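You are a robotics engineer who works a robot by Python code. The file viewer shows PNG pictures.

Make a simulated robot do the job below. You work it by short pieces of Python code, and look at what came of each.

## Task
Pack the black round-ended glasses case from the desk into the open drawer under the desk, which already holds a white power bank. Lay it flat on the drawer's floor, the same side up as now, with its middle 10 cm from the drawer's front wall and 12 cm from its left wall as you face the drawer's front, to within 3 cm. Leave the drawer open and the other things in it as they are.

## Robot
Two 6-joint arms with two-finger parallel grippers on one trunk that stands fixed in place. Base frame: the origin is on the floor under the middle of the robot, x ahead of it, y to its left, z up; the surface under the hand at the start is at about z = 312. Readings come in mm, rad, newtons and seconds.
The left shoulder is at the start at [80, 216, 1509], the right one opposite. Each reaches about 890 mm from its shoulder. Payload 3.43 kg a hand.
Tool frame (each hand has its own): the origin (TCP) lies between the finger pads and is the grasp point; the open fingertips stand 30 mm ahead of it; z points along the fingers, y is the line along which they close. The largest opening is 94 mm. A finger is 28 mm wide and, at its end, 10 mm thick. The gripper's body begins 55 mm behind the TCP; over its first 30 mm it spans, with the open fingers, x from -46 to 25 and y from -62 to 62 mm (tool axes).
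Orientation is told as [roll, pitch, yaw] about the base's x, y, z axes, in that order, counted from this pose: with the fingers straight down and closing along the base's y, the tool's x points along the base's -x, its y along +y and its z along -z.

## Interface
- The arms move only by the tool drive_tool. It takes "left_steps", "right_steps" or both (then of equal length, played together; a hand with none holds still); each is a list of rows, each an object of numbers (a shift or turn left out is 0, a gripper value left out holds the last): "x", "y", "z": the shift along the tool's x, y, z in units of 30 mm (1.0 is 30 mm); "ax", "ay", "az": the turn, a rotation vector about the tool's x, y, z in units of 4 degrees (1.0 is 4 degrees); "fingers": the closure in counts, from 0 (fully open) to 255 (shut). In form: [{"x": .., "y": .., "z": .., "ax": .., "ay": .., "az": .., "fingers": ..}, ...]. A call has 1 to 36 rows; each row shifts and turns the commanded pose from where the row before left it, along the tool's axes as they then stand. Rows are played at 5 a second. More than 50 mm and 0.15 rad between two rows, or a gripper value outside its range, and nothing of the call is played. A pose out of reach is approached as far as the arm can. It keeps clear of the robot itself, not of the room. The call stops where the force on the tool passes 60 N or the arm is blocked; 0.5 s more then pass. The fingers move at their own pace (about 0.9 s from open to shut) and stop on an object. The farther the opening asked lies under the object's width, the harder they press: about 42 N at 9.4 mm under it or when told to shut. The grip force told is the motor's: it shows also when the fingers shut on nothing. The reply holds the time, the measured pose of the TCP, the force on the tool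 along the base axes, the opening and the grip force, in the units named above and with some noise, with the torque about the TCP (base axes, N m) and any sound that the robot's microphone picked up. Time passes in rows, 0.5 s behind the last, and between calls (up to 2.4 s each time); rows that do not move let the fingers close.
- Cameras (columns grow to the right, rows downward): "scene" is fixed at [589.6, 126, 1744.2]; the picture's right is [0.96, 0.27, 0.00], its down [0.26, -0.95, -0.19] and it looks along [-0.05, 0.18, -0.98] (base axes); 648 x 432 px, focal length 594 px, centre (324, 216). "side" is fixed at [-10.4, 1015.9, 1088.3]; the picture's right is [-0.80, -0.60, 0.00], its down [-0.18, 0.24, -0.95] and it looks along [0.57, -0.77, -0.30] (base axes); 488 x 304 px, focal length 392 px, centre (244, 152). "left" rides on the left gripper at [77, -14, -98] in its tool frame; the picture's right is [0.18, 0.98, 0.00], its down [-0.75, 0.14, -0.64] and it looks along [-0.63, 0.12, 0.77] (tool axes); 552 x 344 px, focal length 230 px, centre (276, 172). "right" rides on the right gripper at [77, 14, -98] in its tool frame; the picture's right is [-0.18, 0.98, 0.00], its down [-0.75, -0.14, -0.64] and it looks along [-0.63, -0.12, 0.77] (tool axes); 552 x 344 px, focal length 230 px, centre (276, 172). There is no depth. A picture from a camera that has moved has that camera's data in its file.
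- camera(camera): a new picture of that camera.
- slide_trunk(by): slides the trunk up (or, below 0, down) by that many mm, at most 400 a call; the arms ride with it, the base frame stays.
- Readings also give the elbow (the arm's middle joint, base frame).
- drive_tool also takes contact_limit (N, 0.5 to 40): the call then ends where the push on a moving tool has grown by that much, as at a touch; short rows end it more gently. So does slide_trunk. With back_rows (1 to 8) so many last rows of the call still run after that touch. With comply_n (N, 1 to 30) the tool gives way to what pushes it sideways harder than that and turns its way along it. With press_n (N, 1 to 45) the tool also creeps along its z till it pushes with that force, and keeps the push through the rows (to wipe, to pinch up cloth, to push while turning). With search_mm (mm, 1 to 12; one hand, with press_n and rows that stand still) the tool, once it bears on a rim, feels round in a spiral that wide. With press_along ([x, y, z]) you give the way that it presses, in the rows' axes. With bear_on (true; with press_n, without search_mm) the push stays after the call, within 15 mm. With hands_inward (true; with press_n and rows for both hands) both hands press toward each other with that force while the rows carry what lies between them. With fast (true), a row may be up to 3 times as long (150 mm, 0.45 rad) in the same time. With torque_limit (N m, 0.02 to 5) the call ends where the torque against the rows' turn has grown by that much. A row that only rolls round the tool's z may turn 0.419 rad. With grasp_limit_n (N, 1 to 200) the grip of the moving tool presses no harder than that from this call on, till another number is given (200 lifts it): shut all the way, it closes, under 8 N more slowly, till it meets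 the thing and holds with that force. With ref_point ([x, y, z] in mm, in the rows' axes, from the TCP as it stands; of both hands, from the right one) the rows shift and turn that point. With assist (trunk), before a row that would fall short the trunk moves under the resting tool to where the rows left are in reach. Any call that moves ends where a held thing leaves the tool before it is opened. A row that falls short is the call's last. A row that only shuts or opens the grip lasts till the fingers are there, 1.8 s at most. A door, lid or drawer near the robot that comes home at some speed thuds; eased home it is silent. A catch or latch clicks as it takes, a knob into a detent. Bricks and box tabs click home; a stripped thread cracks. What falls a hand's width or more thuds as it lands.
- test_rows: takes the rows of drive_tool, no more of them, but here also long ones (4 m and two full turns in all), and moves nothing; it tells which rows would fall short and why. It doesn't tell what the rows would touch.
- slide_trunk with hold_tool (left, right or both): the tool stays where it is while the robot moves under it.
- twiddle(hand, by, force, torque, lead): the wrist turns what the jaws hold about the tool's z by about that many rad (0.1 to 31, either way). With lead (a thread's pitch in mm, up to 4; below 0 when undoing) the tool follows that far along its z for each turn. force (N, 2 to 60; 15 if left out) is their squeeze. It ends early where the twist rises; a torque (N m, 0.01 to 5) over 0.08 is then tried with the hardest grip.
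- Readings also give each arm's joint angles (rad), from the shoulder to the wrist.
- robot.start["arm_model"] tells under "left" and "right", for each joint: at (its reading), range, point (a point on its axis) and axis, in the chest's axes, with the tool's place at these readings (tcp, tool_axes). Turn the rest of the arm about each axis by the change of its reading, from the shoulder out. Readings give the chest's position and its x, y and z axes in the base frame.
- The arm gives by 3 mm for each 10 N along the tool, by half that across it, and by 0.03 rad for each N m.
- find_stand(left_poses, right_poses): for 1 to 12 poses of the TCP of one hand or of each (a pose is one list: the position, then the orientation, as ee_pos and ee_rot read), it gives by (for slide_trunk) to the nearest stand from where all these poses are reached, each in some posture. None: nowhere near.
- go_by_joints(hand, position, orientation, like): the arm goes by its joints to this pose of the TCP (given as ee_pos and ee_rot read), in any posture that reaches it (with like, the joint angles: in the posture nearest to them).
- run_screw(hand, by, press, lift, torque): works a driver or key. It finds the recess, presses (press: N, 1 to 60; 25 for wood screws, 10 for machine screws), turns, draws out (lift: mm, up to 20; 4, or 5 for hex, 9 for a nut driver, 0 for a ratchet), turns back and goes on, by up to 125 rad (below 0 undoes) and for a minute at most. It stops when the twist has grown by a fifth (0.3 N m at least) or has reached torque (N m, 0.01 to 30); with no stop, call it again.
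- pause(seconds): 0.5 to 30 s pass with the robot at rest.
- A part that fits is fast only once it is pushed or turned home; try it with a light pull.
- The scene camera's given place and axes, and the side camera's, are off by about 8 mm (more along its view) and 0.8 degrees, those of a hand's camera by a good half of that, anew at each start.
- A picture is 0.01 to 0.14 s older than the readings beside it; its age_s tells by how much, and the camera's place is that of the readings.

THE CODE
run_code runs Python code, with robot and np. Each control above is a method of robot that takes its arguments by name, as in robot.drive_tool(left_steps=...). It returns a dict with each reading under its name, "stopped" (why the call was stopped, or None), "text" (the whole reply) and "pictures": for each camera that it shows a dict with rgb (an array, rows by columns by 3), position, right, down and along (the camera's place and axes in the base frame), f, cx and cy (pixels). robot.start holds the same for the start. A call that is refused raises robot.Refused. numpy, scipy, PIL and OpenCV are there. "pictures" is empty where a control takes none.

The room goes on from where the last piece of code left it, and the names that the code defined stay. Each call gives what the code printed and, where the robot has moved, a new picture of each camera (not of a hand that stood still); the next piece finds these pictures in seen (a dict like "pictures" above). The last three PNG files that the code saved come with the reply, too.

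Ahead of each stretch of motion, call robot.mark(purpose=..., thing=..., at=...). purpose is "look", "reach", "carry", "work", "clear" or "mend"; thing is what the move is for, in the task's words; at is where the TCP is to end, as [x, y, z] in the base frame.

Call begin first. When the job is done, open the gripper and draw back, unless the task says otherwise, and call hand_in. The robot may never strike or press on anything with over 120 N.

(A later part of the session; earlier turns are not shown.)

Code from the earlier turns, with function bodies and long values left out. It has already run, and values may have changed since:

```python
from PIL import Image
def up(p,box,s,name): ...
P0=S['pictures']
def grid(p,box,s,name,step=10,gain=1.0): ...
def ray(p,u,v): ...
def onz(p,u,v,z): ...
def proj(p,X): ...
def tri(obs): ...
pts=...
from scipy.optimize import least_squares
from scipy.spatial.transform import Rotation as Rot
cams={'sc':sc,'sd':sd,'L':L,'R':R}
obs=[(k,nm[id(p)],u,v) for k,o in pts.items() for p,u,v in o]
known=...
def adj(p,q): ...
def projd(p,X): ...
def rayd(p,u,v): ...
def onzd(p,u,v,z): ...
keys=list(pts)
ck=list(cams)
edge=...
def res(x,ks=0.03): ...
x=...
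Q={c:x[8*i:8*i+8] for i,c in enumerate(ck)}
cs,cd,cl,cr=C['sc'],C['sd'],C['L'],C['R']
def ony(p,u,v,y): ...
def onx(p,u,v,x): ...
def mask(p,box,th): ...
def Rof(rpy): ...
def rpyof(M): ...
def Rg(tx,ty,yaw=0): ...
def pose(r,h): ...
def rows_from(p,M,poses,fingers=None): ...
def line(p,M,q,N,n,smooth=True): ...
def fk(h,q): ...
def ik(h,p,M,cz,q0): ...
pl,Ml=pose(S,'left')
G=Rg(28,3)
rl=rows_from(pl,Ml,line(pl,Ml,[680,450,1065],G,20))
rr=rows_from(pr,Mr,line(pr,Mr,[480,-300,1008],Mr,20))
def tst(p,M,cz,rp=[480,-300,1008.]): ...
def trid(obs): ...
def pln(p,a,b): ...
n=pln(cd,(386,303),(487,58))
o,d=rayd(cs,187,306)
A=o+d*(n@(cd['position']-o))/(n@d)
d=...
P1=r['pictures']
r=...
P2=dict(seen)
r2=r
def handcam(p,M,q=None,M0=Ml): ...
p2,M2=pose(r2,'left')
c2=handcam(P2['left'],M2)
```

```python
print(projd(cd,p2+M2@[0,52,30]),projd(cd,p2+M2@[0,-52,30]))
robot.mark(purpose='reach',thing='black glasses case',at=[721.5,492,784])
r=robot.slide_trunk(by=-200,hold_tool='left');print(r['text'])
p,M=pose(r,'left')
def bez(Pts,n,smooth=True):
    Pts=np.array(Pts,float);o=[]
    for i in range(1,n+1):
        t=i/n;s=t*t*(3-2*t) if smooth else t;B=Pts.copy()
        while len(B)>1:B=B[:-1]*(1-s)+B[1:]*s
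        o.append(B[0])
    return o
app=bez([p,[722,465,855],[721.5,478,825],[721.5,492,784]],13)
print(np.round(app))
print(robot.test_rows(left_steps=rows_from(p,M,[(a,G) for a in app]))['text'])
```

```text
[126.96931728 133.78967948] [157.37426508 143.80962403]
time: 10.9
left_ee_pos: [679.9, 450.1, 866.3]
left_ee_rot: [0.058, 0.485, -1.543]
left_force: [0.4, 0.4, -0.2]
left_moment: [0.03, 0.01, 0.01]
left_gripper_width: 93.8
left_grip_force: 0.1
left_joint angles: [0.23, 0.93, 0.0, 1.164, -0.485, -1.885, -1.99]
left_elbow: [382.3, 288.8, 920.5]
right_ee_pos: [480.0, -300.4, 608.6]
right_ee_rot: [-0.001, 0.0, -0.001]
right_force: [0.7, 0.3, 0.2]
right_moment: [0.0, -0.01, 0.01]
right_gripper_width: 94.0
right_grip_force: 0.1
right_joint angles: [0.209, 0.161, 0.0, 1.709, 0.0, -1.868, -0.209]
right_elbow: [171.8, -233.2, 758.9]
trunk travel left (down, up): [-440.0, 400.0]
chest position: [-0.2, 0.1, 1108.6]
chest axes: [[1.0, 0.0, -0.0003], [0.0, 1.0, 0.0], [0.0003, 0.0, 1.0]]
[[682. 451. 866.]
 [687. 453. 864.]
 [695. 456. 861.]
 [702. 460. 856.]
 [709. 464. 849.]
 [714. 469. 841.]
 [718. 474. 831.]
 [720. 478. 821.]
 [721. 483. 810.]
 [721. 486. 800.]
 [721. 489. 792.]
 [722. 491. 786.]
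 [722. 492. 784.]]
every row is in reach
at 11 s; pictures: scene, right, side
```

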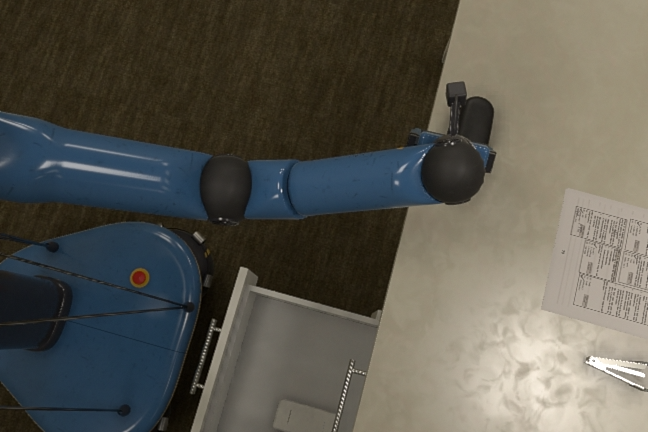

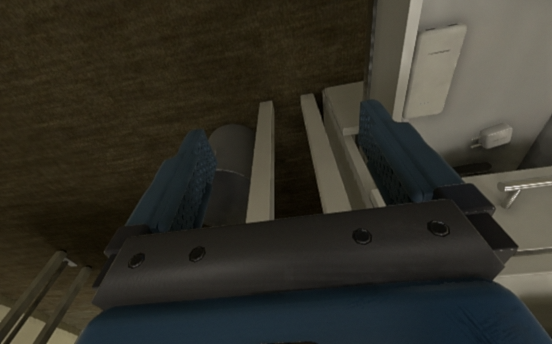

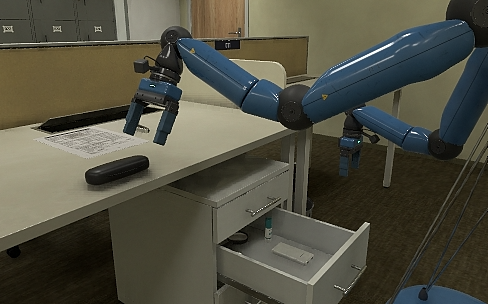

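```python
robot.mark(purpose='reach',thing='black glasses case',at=[721.5,492,786])
app=bez([p,[724,465,857],[721.5,478,825],[721.5,492,786]],13)
r=robot.drive_tool(left_steps=rows_from(p,G,[(a,G) for a in app]));print(r['text'])
```

```text
time: 13.8
left_ee_pos: [722.6, 492.0, 784.6]
left_ee_rot: [0.059, 0.484, -1.543]
left_force: [-0.1, 0.7, -0.1]
left_moment: [0.0, 0.0, -0.03]
left_gripper_width: 93.8
left_grip_force: 0.2
left_joint angles: [0.279, 1.086, 0.0, 0.585, -0.454, -1.487, -1.84]
left_elbow: [405.3, 310.9, 970.3]
right_ee_pos: [479.2, -300.2, 608.4]
right_ee_rot: [-0.001, 0.0, -0.001]
right_force: [0.7, 0.4, -0.2]
right_moment: [0.0, -0.01, 0.0]
right_gripper_width: 94.0
right_grip_force: 0.1
right_joint angles: [0.209, 0.159, 0.0, 1.707, 0.0, -1.868, -0.209]
right_elbow: [171.8, -233.2, 758.9]
left joints allow a turn about the tool's z of: [1.047, -4.712]
trunk travel left (down, up): [-440.0, 400.0]
chest position: [-0.2, 0.2, 1108.7]
chest axes: [[1.0, 0.0, -0.0003], [0.0, 1.0, -0.0001], [0.0003, 0.0001, 1.0]]
at 14 s; pictures: scene, left, side
```

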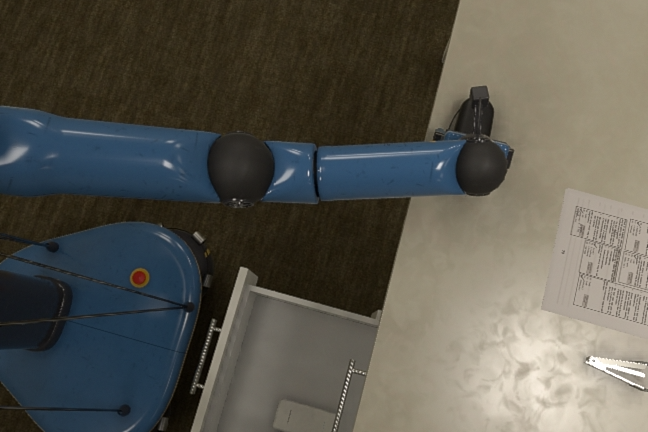

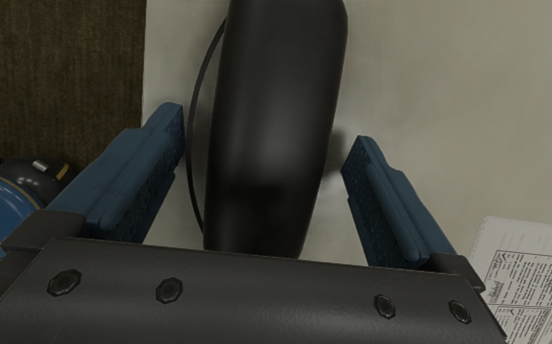

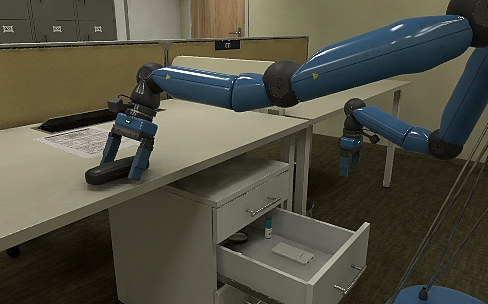

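```python
P3=dict(seen);r3=r
robot.mark(purpose='reach',thing='black glasses case',at=[722,492,785])
r=robot.drive_tool(left_steps=[{'fingers':255}],grasp_limit_n=20);print(r['text'])
```

```text
time: 15.9
left_ee_pos: [722.1, 491.7, 785.0]
left_ee_rot: [0.062, 0.486, -1.541]
left_force: [0.5, 0.6, 0.6]
left_mean force: [0.11, -0.09, -0.01]
left_moment: [0.01, 0.03, -0.02]
left_gripper_width: 69.8
left_grip_force: 17.7
left_joint angles: [0.278, 1.077, 0.0, 0.602, -0.454, -1.491, -1.841]
left_elbow: [404.1, 307.8, 972.5]
right_ee_pos: [479.1, -300.2, 608.5]
right_ee_rot: [-0.001, 0.0, -0.001]
right_force: [-0.6, -0.1, -0.1]
right_mean force: [-0.11, 0.01, 0.07]
right_moment: [0.03, 0.02, 0.01]
right_gripper_width: 94.0
right_grip_force: 0.1
right_joint angles: [0.209, 0.159, 0.0, 1.707, 0.0, -1.868, -0.209]
right_elbow: [171.8, -233.2, 758.9]
left joints allow a turn about the tool's z of: [1.047, -4.712]
trunk travel left (down, up): [-440.0, 400.0]
chest position: [-0.4, 0.0, 1108.7]
chest axes: [[1.0, 0.0, 0.0], [0.0, 1.0, 0.0001], [0.0, -0.0001, 1.0]]
at 16 s; pictures: scene, left, side
```

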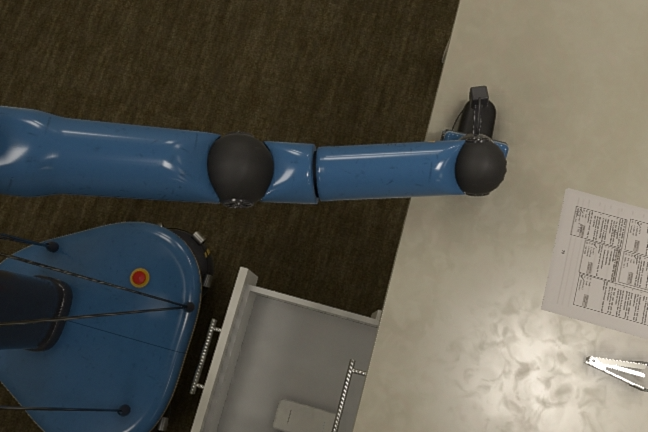

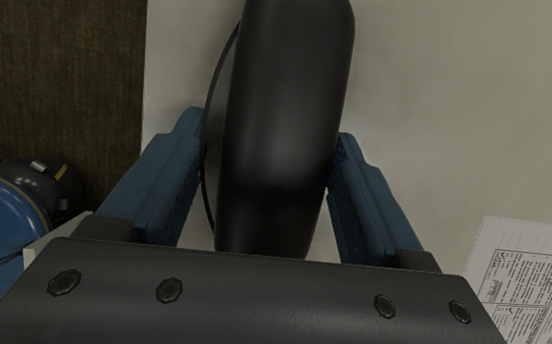

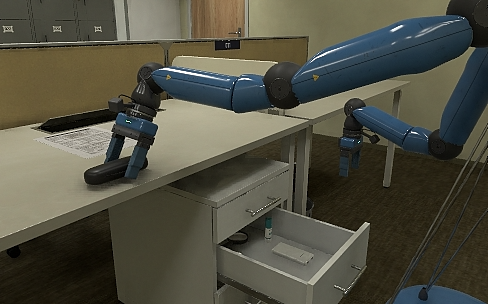

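```python
P4=dict(seen);r4=r
pg,Mg=pose(r,'left')
def carry(p0,n=28):
    ps=bez([p0,[600,420,850],[470,170,740],[474,47,560],[474,47,475]],n);o=[]
    for i,a in enumerate(ps):
        t=(i+1)/n;s=t*t*(3-2*t)
        o.append((a,Rg(28,3+13*np.sin(np.pi*min(1,s/0.8))**1.5)))
    return o
top=pg+[-6,-4,40]
q=np.array(r['left_joint angles'])
for a,N in carry(top):
    q,e=ik('left',a,N,1108.7,q);print(a.round(),q.round(2),(fk('left',q)[2][3]+[0,0,1108.7]).round())
lift=line(pg,G,top,G,5)
t=robot.test_rows(left_steps=rows_from(pg,G,lift+carry(top)))['text'];print(t)
robot.mark(purpose='carry',thing='black glasses case',at=[474,47,350])
r=robot.drive_tool(left_steps=rows_from(pg,G,lift));print(r['text'])
```

```text
[714. 487. 825.] [ 0.27  1.05  0.    0.78 -0.46 -1.63 -1.9 ] [400. 305. 960.]
[709. 484. 826.] [ 0.27  1.02  0.    0.84 -0.46 -1.66 -1.92] [396. 303. 951.]
[701. 478. 827.] [ 0.27  0.98  0.    0.94 -0.46 -1.7  -1.93] [389. 300. 936.]
[690. 470. 828.] [ 0.26  0.92  0.    1.05 -0.46 -1.75 -1.94] [380. 295. 919.]
[677. 458. 828.] [ 0.25  0.85  0.    1.18 -0.46 -1.79 -1.95] [368. 288. 899.]
[661. 442. 826.] [ 0.23  0.78  0.    1.32 -0.46 -1.83 -1.95] [354. 280. 878.]
[644. 423. 822.] [ 0.21  0.7   0.    1.45 -0.47 -1.87 -1.94] [337. 269. 857.]
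[625. 400. 815.] [ 0.17  0.62  0.    1.58 -0.48 -1.89 -1.92] [317. 257. 836.]
[606. 374. 805.] [ 0.13  0.54  0.    1.7  -0.49 -1.91 -1.88] [295. 243. 816.]
[586. 344. 792.] [ 0.07  0.45  0.    1.79 -0.5  -1.91 -1.83] [271. 229. 799.]
[567. 313. 776.] [ 0.    0.37  0.    1.86 -0.52 -1.91 -1.76] [246. 216. 785.]
[550. 280. 757.] [-0.08  0.3   0.    1.9  -0.54 -1.91 -1.68] [222. 205. 774.]
[533. 246. 735.] [-0.16  0.25  0.    1.91 -0.56 -1.91 -1.6 ] [202. 196. 766.]
[519. 214. 711.] [-0.24  0.21  0.    1.88 -0.57 -1.91 -1.51] [188. 189. 762.]
[507. 183. 686.] [-0.32  0.19  0.    1.82 -0.57 -1.91 -1.42] [180. 182. 760.]
[497. 155. 659.] [-0.39  0.19  0.    1.74 -0.55 -1.91 -1.33] [177. 176. 760.]
[489. 130. 633.] [-0.44  0.2   0.    1.64 -0.53 -1.9  -1.25] [179. 169. 762.]
[484. 108. 607.] [-0.49  0.23  0.    1.53 -0.5  -1.88 -1.18] [184. 161. 764.]
[480.  90. 582.] [-0.52  0.25  0.    1.42 -0.47 -1.84 -1.12] [190. 153. 767.]
[477.  76. 560.] [-0.55  0.28  0.    1.31 -0.45 -1.8  -1.07] [196. 145. 771.]
[475.  65. 540.] [-0.57  0.3   0.    1.22 -0.44 -1.74 -1.01] [200. 138. 774.]
[475.  57. 522.] [-0.58  0.32  0.    1.13 -0.43 -1.68 -0.97] [206. 132. 777.]
[474.  52. 507.] [-0.59  0.35  0.    1.04 -0.43 -1.64 -0.94] [211. 127. 781.]
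[474.  49. 495.] [-0.6   0.37  0.    0.98 -0.43 -1.59 -0.91] [216. 123. 784.]
[474.  48. 486.] [-0.6   0.38  0.    0.92 -0.43 -1.56 -0.9 ] [220. 119. 787.]
[474.  47. 480.] [-0.6   0.4   0.    0.88 -0.43 -1.53 -0.88] [223. 117. 789.]
[474.  47. 476.] [-0.6   0.4   0.    0.85 -0.43 -1.52 -0.88] [225. 116. 790.]
[474.  47. 475.] [-0.6   0.41  0.    0.85 -0.43 -1.51 -0.87] [226. 115. 791.]
every row is in reach
time: 17.7
left_ee_pos: [715.4, 487.5, 826.9]
left_ee_rot: [0.064, 0.485, -1.541]
left_force: [-0.4, 0.4, 0.1]
left_moment: [-0.01, -0.02, 0.02]
left_gripper_width: 66.5
left_grip_force: 0.0
left_joint angles: [0.276, 1.049, 0.0, 0.787, -0.452, -1.632, -1.908]
left_elbow: [402.0, 308.6, 958.7]
right_ee_pos: [479.2, -300.2, 608.4]
right_ee_rot: [-0.001, 0.0, -0.001]
right_force: [-0.4, 1.0, -0.1]
right_moment: [-0.01, 0.0, 0.03]
right_gripper_width: 94.0
right_grip_force: 0.1
right_joint angles: [0.209, 0.159, 0.0, 1.707, 0.0, -1.868, -0.209]
right_elbow: [171.8, -233.2, 758.9]
left joints allow a turn about the tool's z of: [1.047, -4.887]
trunk travel left (down, up): [-440.0, 400.0]
chest position: [-0.2, 0.2, 1108.7]
chest axes: [[1.0, 0.0, -0.0002], [0.0, 1.0, -0.0001], [0.0002, 0.0001, 1.0]]
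stopped in row 5 (left hand): the held thing left the tool; the commanded pose is now the measured one
at 18 s; pictures: scene, left, side
```

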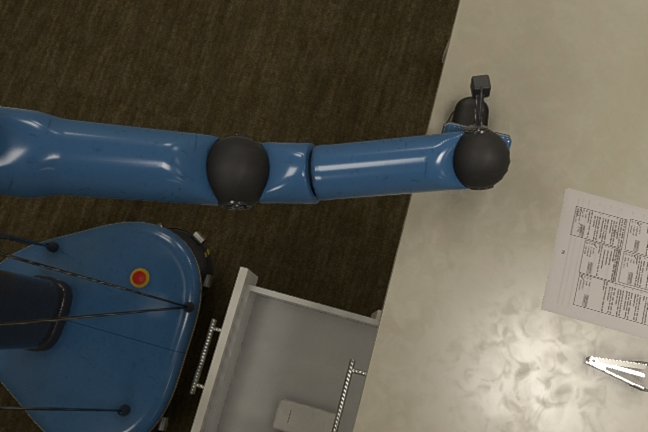

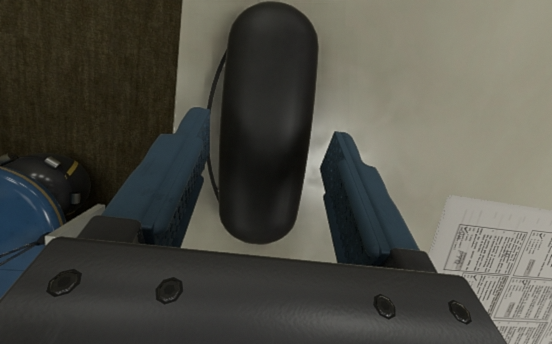

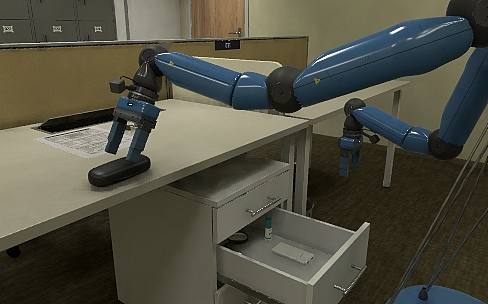

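```python
P5a=dict(seen);r5=r
P5={c:robot.camera(camera=c)['pictures'][c] for c in('left','side','scene')}
def strip(ps,box,s,name,gain=1.8,cols=2):
    ims=[]
    for p_ in ps:
        grid(p_,box,s,'/tmp/t.png',gain=gain);ims.append(Image.open('/tmp/t.png').copy())
    w,h=ims[0].size;o=Image.new('RGB',(w*cols,h*((len(ims)+cols-1)//cols)))
    for i,m in enumerate(ims):o.paste(m,(i%cols*w,i//cols*h))
    o.save(name)
strip([P3['side'],P4['side'],P5a['side'],P5['side']],(75,130,165,200),10,'a.png')
strip([P3['left'],P4['left'],P5a['left'],P5['left']],(150,0,400,260),3,'b.png',gain=2.2)
```

```text
at 20 s; pictures: a.png, t.png, b.png
```

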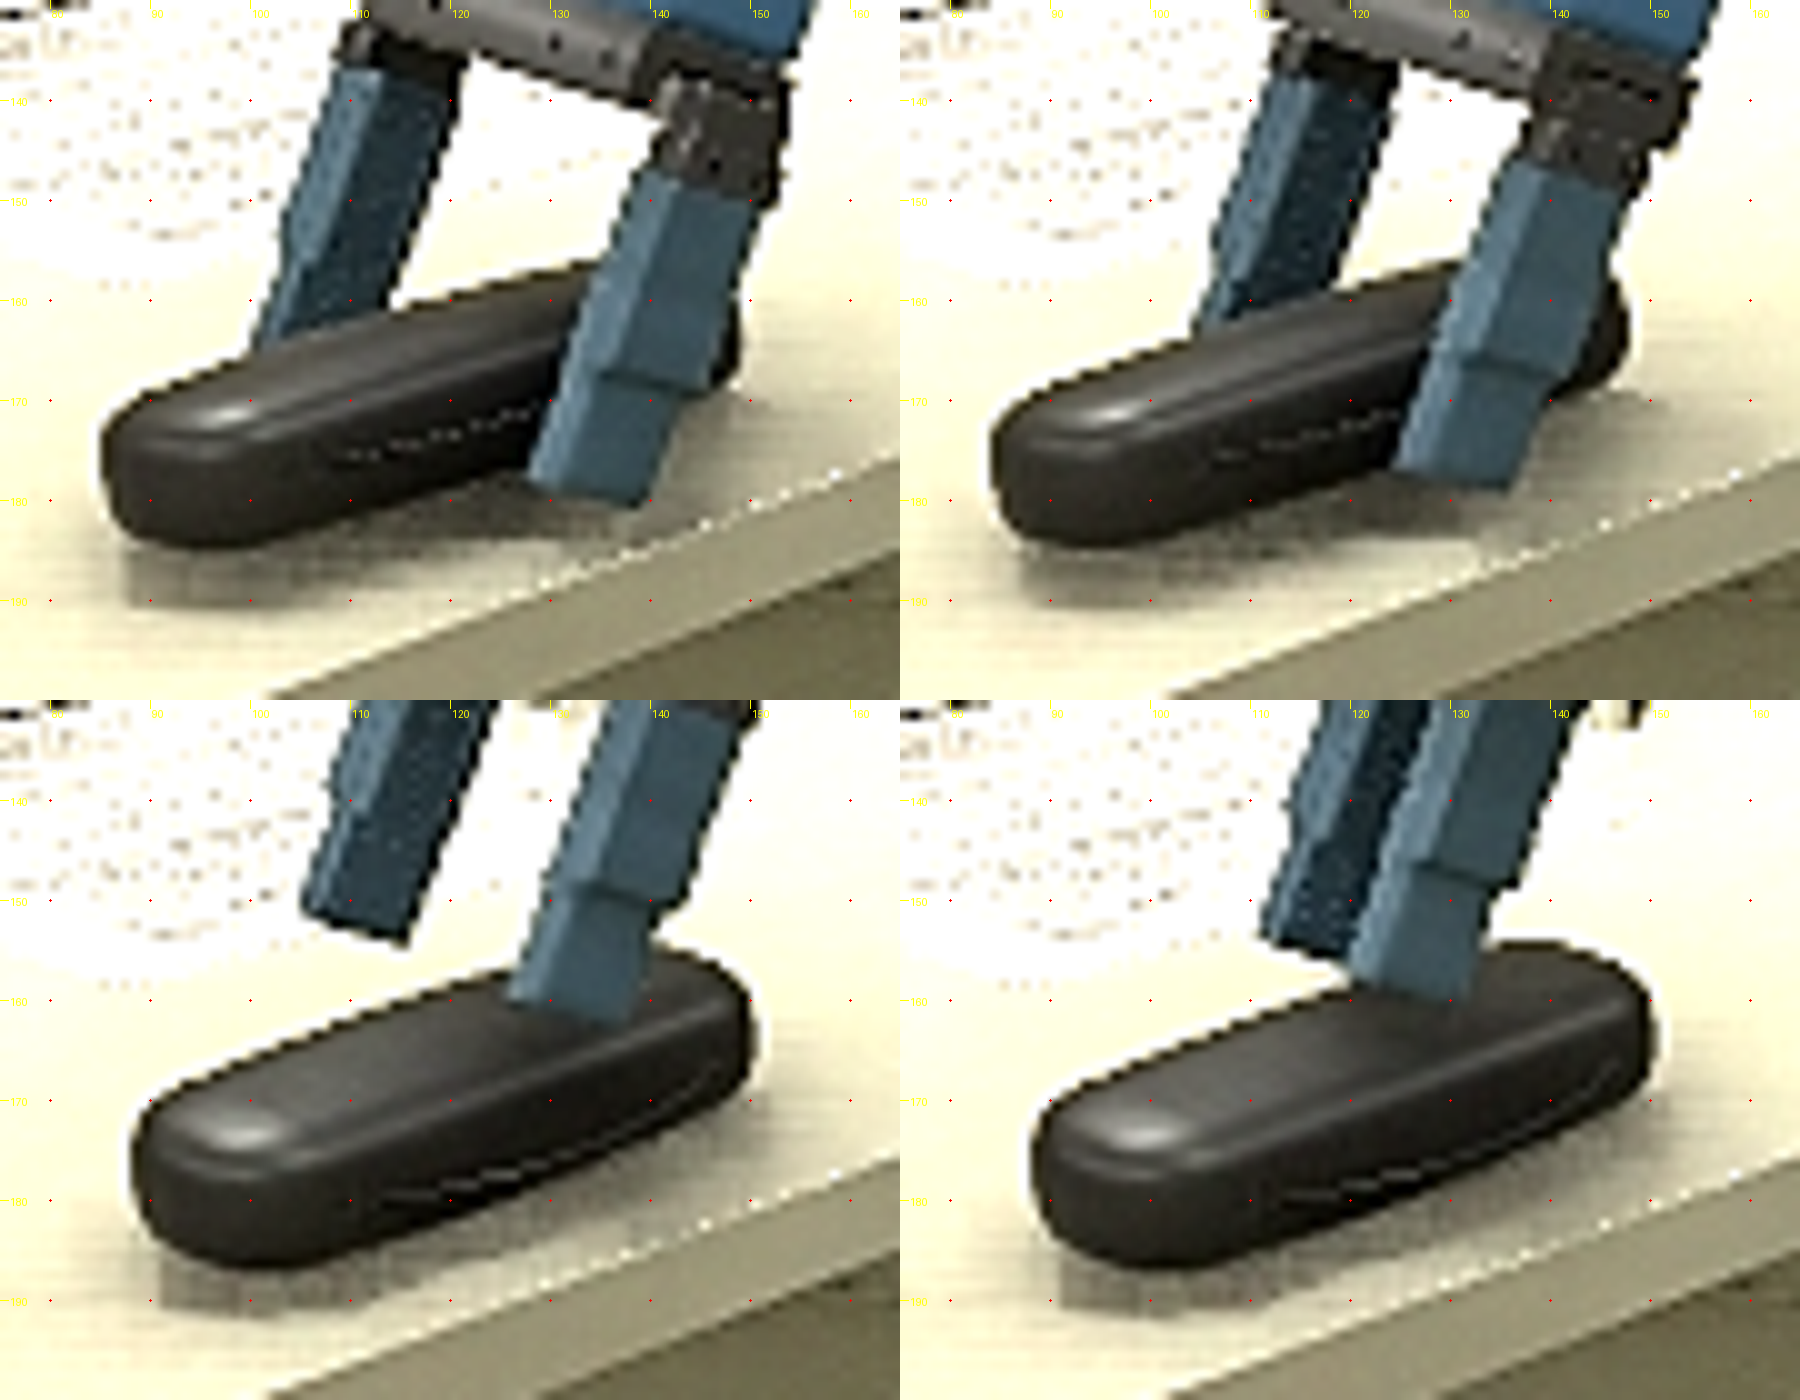

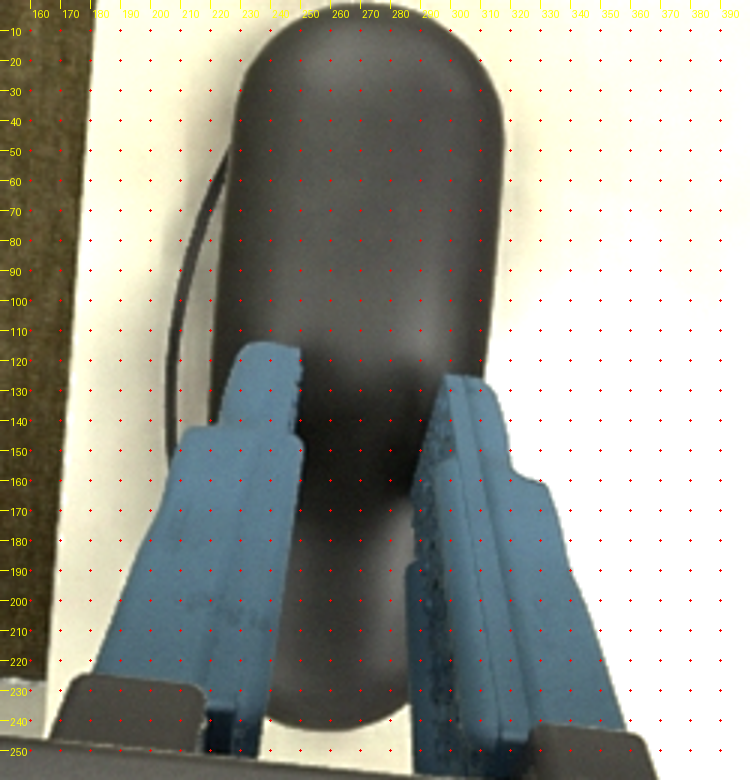

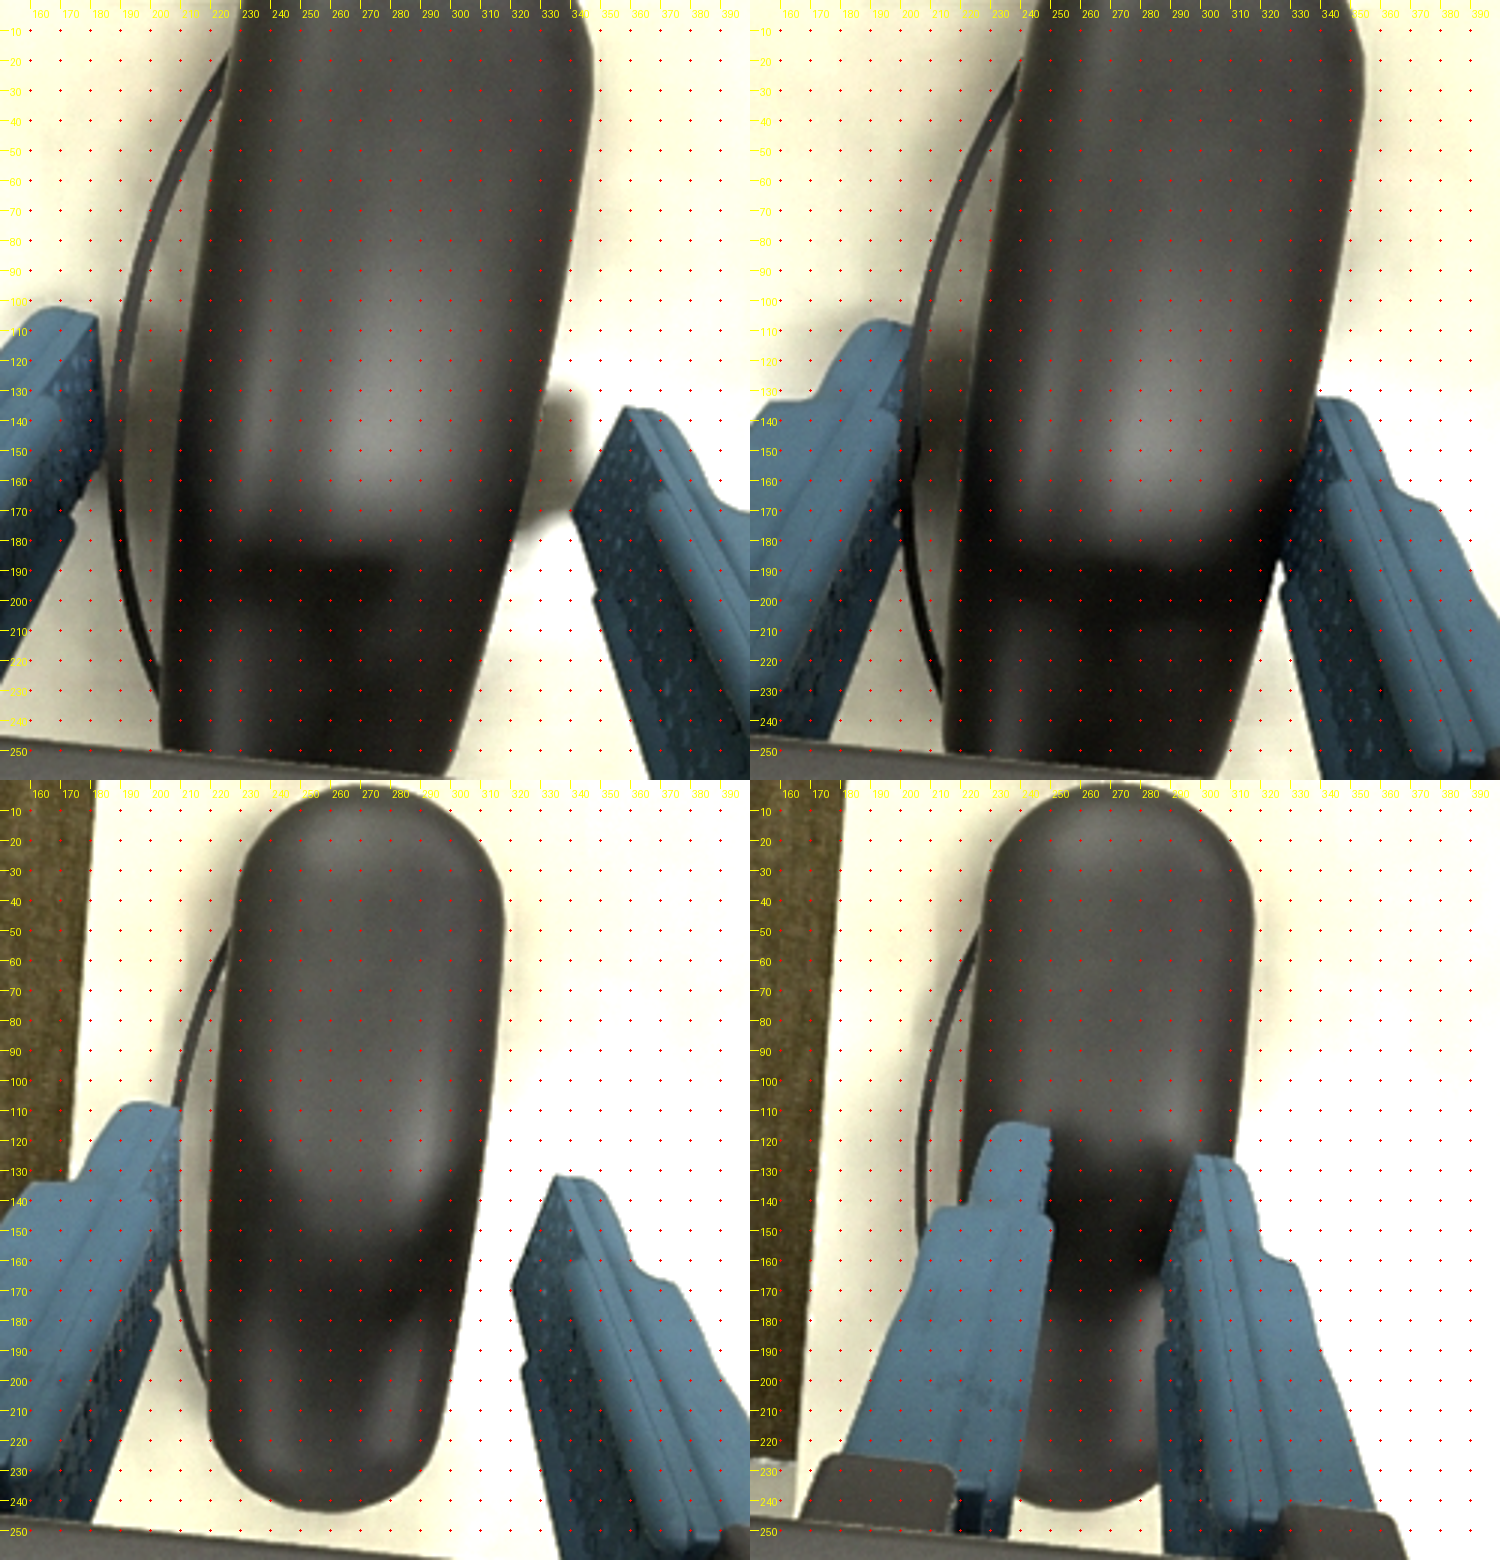

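```python
print(P1.keys())
P6={c:robot.camera(camera=c) for c in('left','side','scene')}
print(P6['scene']['text'])
P6={c:P6[c]['pictures'][c] for c in P6}
strip([P2['left'],P3['left'],P6['left']],(430,145,552,275),5,'a.png',gain=1.5,cols=3)
strip([P0['side'],P6['side']],(78,145,158,197),11,'b.png',gain=1.3,cols=2)
```

```text
dict_keys([])
taken
at 21 s; pictures: a.png, t.png, b.png
```

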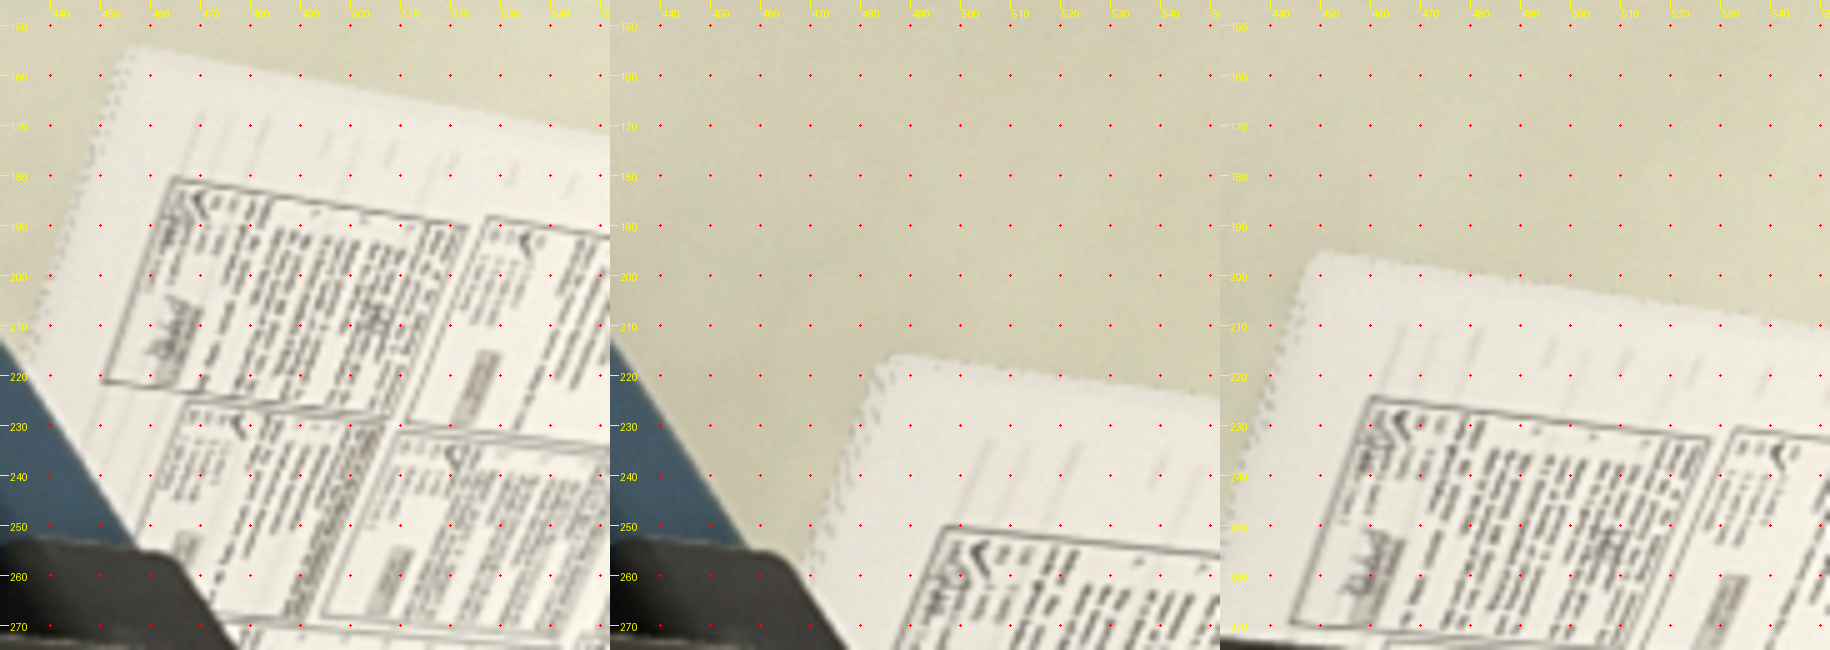

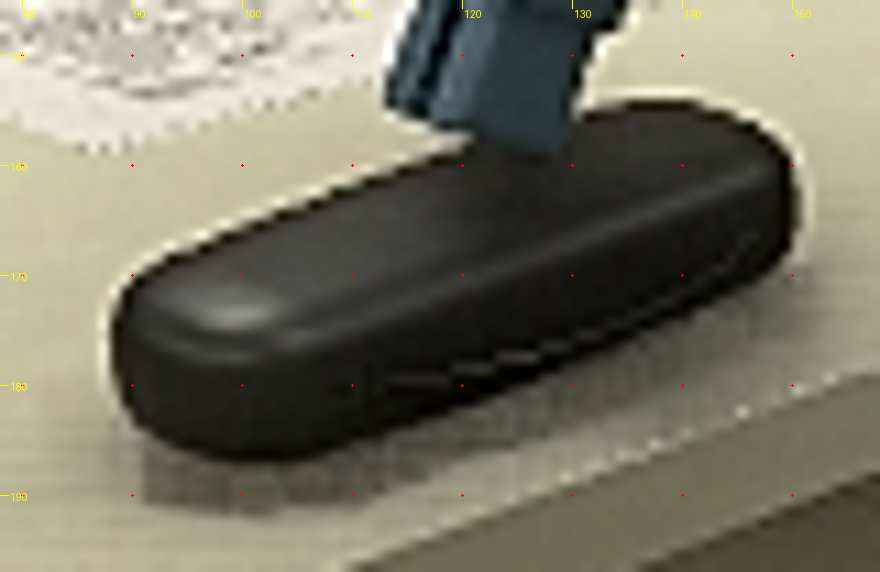

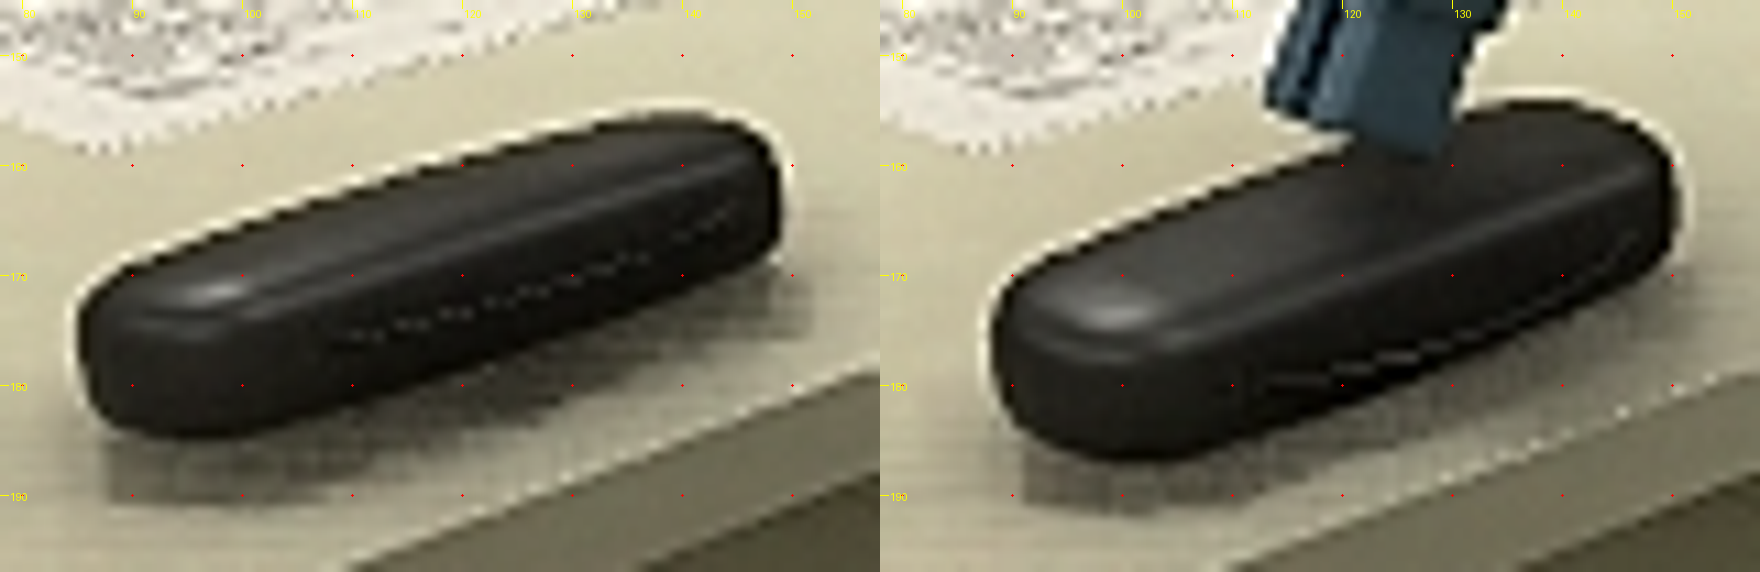

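```python
p3,M3=pose(r3,'left');p4,M4=pose(r4,'left');p5,M5=pose(r5,'left')
extra={'L2':(P2['left'],M2),'L3':(P3['left'],M3),'L4':(P4['left'],M4),'L5':(P5a['left'],M5),'L6':(P6['left'],M5)}
def edge_u(p,v,u0,u1):
    g=p['rgb'].astype(float).mean(2)[v-1:v+2,u0:u1].mean(0);d=np.diff(g);i=d.argmax();w=np.clip(d[i-2:i+3],0,None)
    return u0+1+(np.arange(i-2,i+3)@w)/w.sum(),v+.5
edge2=edge+[('L2',*edge_u(P2['left'],v,205,250)) for v in(5,100,200)]+[('L3',*edge_u(P3['left'],v,130,160)) for v in(5,110)]+[('L5',*edge_u(P5a['left'],v,165,190)) for v in(5,100)]
obs2=[o for o in obs if o[0]!='case']+[('paper a','L2',455.7,154),('paper a','L3',486,215.6),('paper a','L6',448.8,195),('box','L2',464.4,180.6),('box','L3',497,250.2),('box','L6',460,224.4),('box','sc',576,206.3)]
keys2=[k for k in keys if k!='case']+['box']
known2=known+[(p2+M2@[0,52,30],'sd',128.3,134),(p2+M2@[0,-52,30],'sd',158.7,143.5),(p3+M3@[0,-52,30],'sd',133.3,179.3),(p4+M4@[0,-40,30],'sd',130,178.2),(p5+M5@[0,38,30],'sd',110.5,153),(p5+M5@[0,-38,30],'sd',131.5,161)]
def camsof(x):
    C={c:adj(cams[c],x[8*i:8*i+8]) for i,c in enumerate(ck)}
    for k,(p_,M_) in extra.items(): C[k]=handcam(p_,M_,x[16:24])
    return C
def res2(x):
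    C=camsof(x);X=dict(zip(keys2,x[35:].reshape(-1,3))); r=[]
    for k,c,u,v in obs2: r+=list((projd(C[c],X[k])-[u,v])/0.7)
    for Y,c,u,v in known2: r+=list((projd(C[c],Y)-[u,v])/(0.7 if c[0]=='s' else 3))
    for i,c in enumerate(ck):
        q=x[8*i:8*i+8]; s=1 if c[0]=='s' else .6
        r+=list(q[:3]/(8*s))+list(q[3:6]/(np.radians(.7)*s))+[q[6]/1e-4,q[7]/0.002]
    ex,sl,zd=x[32:35]
    for c,u,v in edge2:
        o,d=rayd(C[c],u,v); a=np.array([ex,0,zd]);b=np.array([sl,1,0]); n=np.cross(a-o,b);n/=np.linalg.norm(n)
        r.append(n@d*C[c]['f']/0.7)
    r+=[(X[k][2]-zd)/.5 for k in('paper a','paper b','box')]
    r+=[(X[k][2]-X['pb front left'][2])/.5 for k in('pb front right','pb back left','pb back right')]+[(X['pb front left'][2]-325)/4]
    r+=[(X[k][2]-X['handle left end'][2])/.5 for k in('handle left root','handle right root')]
    return np.array(r)
x0=np.r_[x[:35],np.concatenate([tri(pts[k])[0] for k in keys2[:-1]]),925,440,747]
sol=least_squares(res2,x0,x_scale='jac');x2=sol.x;print(sol.cost,len(sol.fun)-len(x2),x2[32:35])
for i,c in enumerate(ck): print(c,x2[8*i:8*i+3].round(1),np.degrees(x2[8*i+3:8*i+6]).round(2))
for k,X in zip(keys2,x2[35:].reshape(-1,3)): print(k,X.round(1))
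C=camsof(x2);Q={c:x2[8*i:8*i+8] for i,c in enumerate(ck)};cs,cd,cl,cr=C['sc'],C['sd'],C['L'],C['R']
# silhouette points read off the enlarged pictures
silA={'sc':[(477,96.2),(486,99),(492,105),(493.9,113),(491.3,130),(487.3,150),(482,170),(478.5,179.5),(472,185),(463,186.7),(454,184.3),(448,178.5),(446,171),(449.3,150),(454.2,130),(460,108.5),(464,102),(470,97.6)],
'sd':[(85,176),(86.5,171.5),(90,169),(100,165.2),(110,162),(120,159),(130,156.2),(139,155),(145,156.3),(148.3,160),(149,165),(147.5,169),(140,172),(130,175.7),(120,179),(110,182.2),(100,184.6),(93,184.7),(88,183.5),(85.7,180.5)],
'L':[(210.3,200),(213,193),(221,189.3),(270,196.3),(275.5,200),(277,206),(274,213),(267,215.3),(245,213.5),(220,209.7),(212.5,206)],
'L2':[(299.5,0),(293,18),(286.5,47),(280,87),(274,128),(271.7,155),(275,168.5),(286,178.3),(302,182.3),(318,179),(330,169),(334,159),(342.5,130),(350,99),(357,65),(362.5,30),(363.6,17),(358.5,0)],
'L3':[(228.5,0),(221,40),(214,85),(208,150),(204.3,200),(203.3,240),(299,257),(310,217),(320,178),(330,135),(340,80),(347,35),(347.6,17),(342,0)]}
silB={'sd':[(88.2,177),(90,171.3),(95,167.8),(100,165.6),(110,161.7),(119,158.6),(132,154.7),(138,154),(144,155.3),(149,159),(150.8,164),(149,169.3),(140,173.7),(110,184.5),(101,186.7),(94,185.6),(90,182.3)],
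'L5':[(272,1),(290,5.3),(305,16),(314.5,30),(318,47),(316.3,80),(311,125),(304,170),(297,210),(291,228),(279,239),(260,243.7),(240,239.7),(226,229),(219.3,213),(218.7,180),(220.5,130),(223.5,85),(228,38),(233,23),(243,11),(257,3)]}
def shape(s,nu=120,nv=41):
    a,b,h,e,m,bow=s  # half width, half length, half height, end length, profile exponent, plan exponent
    t=np.linspace(0,2*np.pi,nu,endpoint=False)+1e-3;ph=np.linspace(-np.pi/2,np.pi/2,nv)
    rr_=np.abs(np.cos(ph))**(2/m);zz=np.sign(ph)*np.abs(np.sin(ph))**(2/m)
    X=a*np.outer(rr_,np.cos(t));Y=np.sign(np.sin(t))*(b-e)+e*np.outer(rr_,np.sin(t));Z=h*np.outer(zz,np.ones(nu))
    P=np.stack([X,Y,Z],-1).reshape(-1,3)
    mid=np.concatenate([np.stack([sg*(a+bow*k)*rr_,np.full(nv,yy*(b-e)),(h+bow*k)*zz],-1) for sg in(1,-1) for yy,k in((0,1),(.5,.75),(-.5,.75))])
    return np.r_[P,mid]
from scipy.spatial import ConvexHull
def sres(cam,W,uv):
    E=ConvexHull(projd(cam,W)).equations;return (np.array(uv)@E[:,:2].T+E[:,2]).max(1)
def place(P,q): return Rot.from_euler('yxz',[q[3],q[5] if len(q)>5 else 0,q[4]],degrees=True).apply(P)+q[:3]
def f(y):
    P=shape(y[:6]);o=[]
    for sil,q in((silA,y[6:11]),(silB,y[11:16])):
        W=place(P,q)
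        for c,uv in sil.items(): o+=list(sres(C[c],W,uv)/(0.35 if c in('sc','sd','L') else 1))
    return np.array(o)
s=least_squares(f,[30,80,19,28,3,.5,726,505,766,0,0,718,505,766,0,0],diff_step=None,x_scale=1,jac='3-point');y=s.x
print(s.cost,len(s.fun));print(y[:6].round(1),y[6:11].round(1),y[11:].round(1))
```

```text
29.091044216679652 114 [ 6.51243530e+02 -5.29965721e-04  7.48560179e+02]
sc [-5.4 -0.3 -9. ] [ 0.54  0.97 -0.31]
sd [-2.3 -0.7 -7.2] [-0.16  0.2  -0.02]
L [  5.    3.9 -16.6] [ 0.24 -0.15  0.25]
R [ 0.8 -6.3 -2. ] [ 0.03 -0.36  0.26]
front top outer left [351.1 223.1 454.4]
front top inner left [368.1 223.1 452.9]
pb front left [504.2 -32.2 322.6]
pb front right [503.3 -98.5 322.5]
pb back left [641.1 -33.3 322.5]
pb back right [642.3 -99.7 322.6]
handle left end [633.9  98.6 514.5]
handle left root [670.9  77.5 514.5]
handle right root [671.1 -50.1 514.5]
paper a [902.4 475.1 748.5]
paper b [901.4 263.2 748.6]
cab top left [670.9 222.9 596.9]
drawer handle left [314.5  78.2 367.1]
box [925.  447.2 748.8]
74.44650365462793 120
[29.4 80.5 19.1 26.   2.1  1.8] [7.233e+02 5.060e+02 7.694e+02 6.700e+00 1.000e-01] [716.2 504.6 769.6 -10.    3.7]
at 21 s; pictures: none, as the robot has not moved
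```

```python
loopA={'sc':[(458.3,111),(452,122),(447.3,134),(445.7,147),(446.3,160)],'sd':[(110.5,175.6),(118,173.8),(125.5,171.7),(133,169.2),(141.5,165.7)],
'L2':[(291,21.5),(280.5,41),(272,70),(267.6,100),(269,130)],'L3':[(222,27),(203,65),(192,110),(188.3,150),(190.5,185),(199,218)]}
loopB={'sd':[(116,179.6),(121.5,178.6),(126,177.5),(131.5,175.7),(137,173),(145,168)],'L5':[(223,56),(213.5,84),(208,110),(209,167),(216,192)]}
silC={'sd':[(84,176),(85.7,171.5),(90,168.5),(100,164.8),(120,158.6),(129,156.3),(147.6,163),(146,168.5),(120,179),(110,182.2),(100,184.4),(93,184.7),(87,183)],
'L4':[(244,0),(238,30),(229,85),(221,150),(216,200),(214,240),(305,257),(317,217),(327,180),(338,130),(347,80),(354.5,35),(355,20),(349,0)]}
loopC={'sd':[(108,175.8),(116,173.9),(123,171.6)],'L4':[(236,28),(217,66),(206,110),(202,160),(203,190),(211,225)]}
def lres(cam,q,lp_,uv):
    yy=np.linspace(-65,65,131);W=place(np.stack([-lp_[0]+(yy/50)**2*lp_[1],yy,np.full_like(yy,lp_[2])],-1),q);U=projd(cam,W);o=[]
    for a in uv:
        i=min(np.linalg.norm(U-a,axis=1).argmin(),129);t=U[i+1]-U[i];t/=np.linalg.norm(t);d=a-U[i];o.append(t[0]*d[1]-t[1]*d[0])
    return np.array(o)
def f(y):
    P=shape(y[:6]);o=[]
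    for sil,lo,q in((silA,loopA,y[6:11]),(silB,loopB,y[11:16]),(silC,loopC,y[16:21])):
        W=place(P,q)
        for c,uv in sil.items(): o+=list(sres(C[c],W,uv)/(0.4 if c in('sc','sd','L') else 1))
        for c,uv in lo.items(): o+=list(lres(C[c],q,y[21:24],uv)/(0.4 if c in('sc','sd','L') else 1))
    return np.array(o)
s=least_squares(f,np.r_[y[:16],728,506,769,7,0,42,12,0],jac='3-point');y=s.x
np.set_printoptions(suppress=True)
print(s.cost,len(s.fun));print(y[:6].round(1),y[6:11].round(1),y[11:16].round(1),y[16:21].round(1),y[21:].round(1))
Pc=shape(y[:6]);apex=np.array([[-y[21]-1.2,0,y[23]]])
T=(place(Pc,y[16:21])-p4)@M4;print('far contact in tool',T[T[:,1].argmax()].round(1),'loop',((place(apex,y[16:21])-p4)@M4).round(1))
for q in(y[6:11],y[11:16]): W=place(Pc,q);print(W.min(0).round(1),W.max(0).round(1),place(apex,q).round(1))
```

```text
90.83964801156618 188
[29.1 80.4 19.3 24.8  2.1  2. ] [723.  506.1 769.8   6.3   0.1] [716.4 504.7 769.8  -8.9   3.7] [728.2 506.1 767.6   9.    0. ] [40.5 10.4  1.5]
far contact in tool [ 3.1 35.9 25. ] loop [[  9.2 -35.4  13.4]]
[692.1 425.7 748.3] [754.  586.4 791.2] [[681.7 506.  775.8]]
[683.9 424.4 748.1] [748.9 584.9 791.4] [[675.  502.  764.8]]
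at 21 s; pictures: none, as the robot has not moved
```

```python
G2=Rg(8,7,3.7)
mid=np.array([711.2,504.4,769.1])
def lowest(p,M,w): return min((p+M@[a,b*(w/2+10),30])[2] for a in(-14,14) for b in(-1,1))
pg2=mid-G2[:,2]*18.4;print(pg2,lowest(pg2,G2,88),ik('left',pg2,G2,1108.7,np.array(r5['left_joint angles'])))
pre=pg2-G2[:,2]*42
a1=line(p5,M5,pre,G2,7);a2=line(pre,G2,pg2+[0,0,1],G2,8)
t=robot.test_rows(left_steps=rows_from(p5,M5,a1+a2))['text'];print(pre,t)
if t.startswith('every'):
    robot.mark(purpose='mend',thing='black glasses case',at=pg2.round(1).tolist())
    r=robot.drive_tool(left_steps=rows_from(p5,M5,a1,fingers=16));print(r['left_ee_pos'],r['left_gripper_width'],r['left_force'],r['stopped'])
    if r['left_gripper_width']>85 and r['stopped'] is None:
        r=robot.drive_tool(left_steps=rows_from(pre,G2,a2));print(r['text'])
print(rpyof(G2))
```

```text
[709.14930882 501.70125389 787.1851164 ] 749.1836688709598 (array([ 0.39970432,  1.09368815,  0.        ,  0.63381767, -0.09179236,
       -1.56688514, -1.90437925]), np.float64(3.2449363846572286e-13))
[704.46838329 495.54107255 828.46636035] every row is in reach
[703.7, 496.3, 828.3] 88.2 [0.2, -0.7, -0.1] None
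time: 24.3
left_ee_pos: [708.6, 502.1, 787.5]
left_ee_rot: [0.122, 0.138, -1.486]
left_force: [-0.2, 0.1, 1.7]
left_moment: [0.03, 0.04, -0.01]
left_gripper_width: 88.2
left_grip_force: 0.1
left_joint angles: [0.401, 1.089, 0.0, 0.649, -0.093, -1.578, -1.902]
left_elbow: [390.2, 346.4, 972.7]
right_ee_pos: [479.2, -300.2, 608.3]
right_ee_rot: [-0.001, 0.0, -0.001]
right_force: [0.2, -0.1, 0.7]
right_moment: [0.0, 0.02, -0.02]
right_gripper_width: 94.0
right_grip_force: 0.0
right_joint angles: [0.209, 0.159, 0.0, 1.707, 0.0, -1.868, -0.209]
right_elbow: [171.8, -233.2, 758.9]
left joints allow a turn about the tool's z of: [1.047, -4.887]
trunk travel left (down, up): [-440.0, 400.0]
chest position: [-0.2, 0.1, 1108.7]
chest axes: [[1.0, 0.0, -0.0002], [0.0, 1.0, 0.0], [0.0002, 0.0, 1.0]]
[ 0.12336163  0.13857885 -1.4890932 ]
at 24 s; pictures: scene, left, side
```

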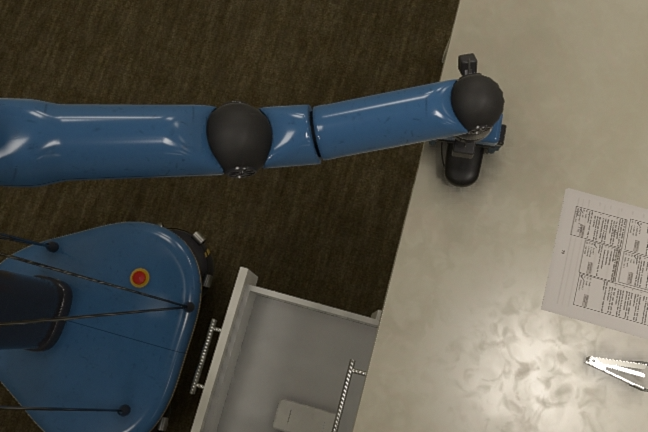

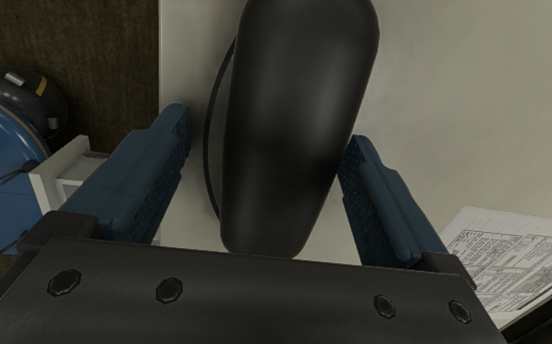

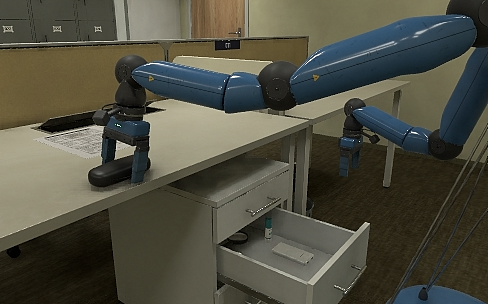

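```python
P7=dict(seen);r7=r
robot.mark(purpose='mend',thing='black glasses case',at=[709,502,787])
r=robot.drive_tool(left_steps=[{'fingers':255}],grasp_limit_n=32);print(r['text'])
```

```text
time: 26.5
left_ee_pos: [708.6, 501.9, 787.1]
left_ee_rot: [0.124, 0.141, -1.486]
left_force: [0.2, -0.1, 0.7]
left_mean force: [-0.16, -0.12, 0.07]
left_moment: [-0.01, -0.02, 0.0]
left_gripper_width: 69.0
left_grip_force: 26.6
left_joint angles: [0.401, 1.082, 0.0, 0.661, -0.093, -1.581, -1.902]
left_elbow: [388.5, 350.4, 973.8]
right_ee_pos: [479.3, -300.1, 608.3]
right_ee_rot: [-0.001, 0.0, -0.001]
right_force: [0.8, -0.3, 0.0]
right_mean force: [-0.15, -0.07, 0.11]
right_moment: [0.01, 0.03, 0.03]
right_gripper_width: 94.0
right_grip_force: 0.1
right_joint angles: [0.209, 0.159, 0.0, 1.707, 0.0, -1.868, -0.209]
right_elbow: [171.8, -233.2, 758.9]
left joints allow a turn about the tool's z of: [1.047, -4.887]
trunk travel left (down, up): [-440.0, 400.0]
chest position: [-0.1, 0.2, 1108.7]
chest axes: [[1.0, 0.0, -0.0004], [0.0, 1.0, -0.0001], [0.0004, 0.0001, 1.0]]
at 27 s; pictures: scene, left, side
```

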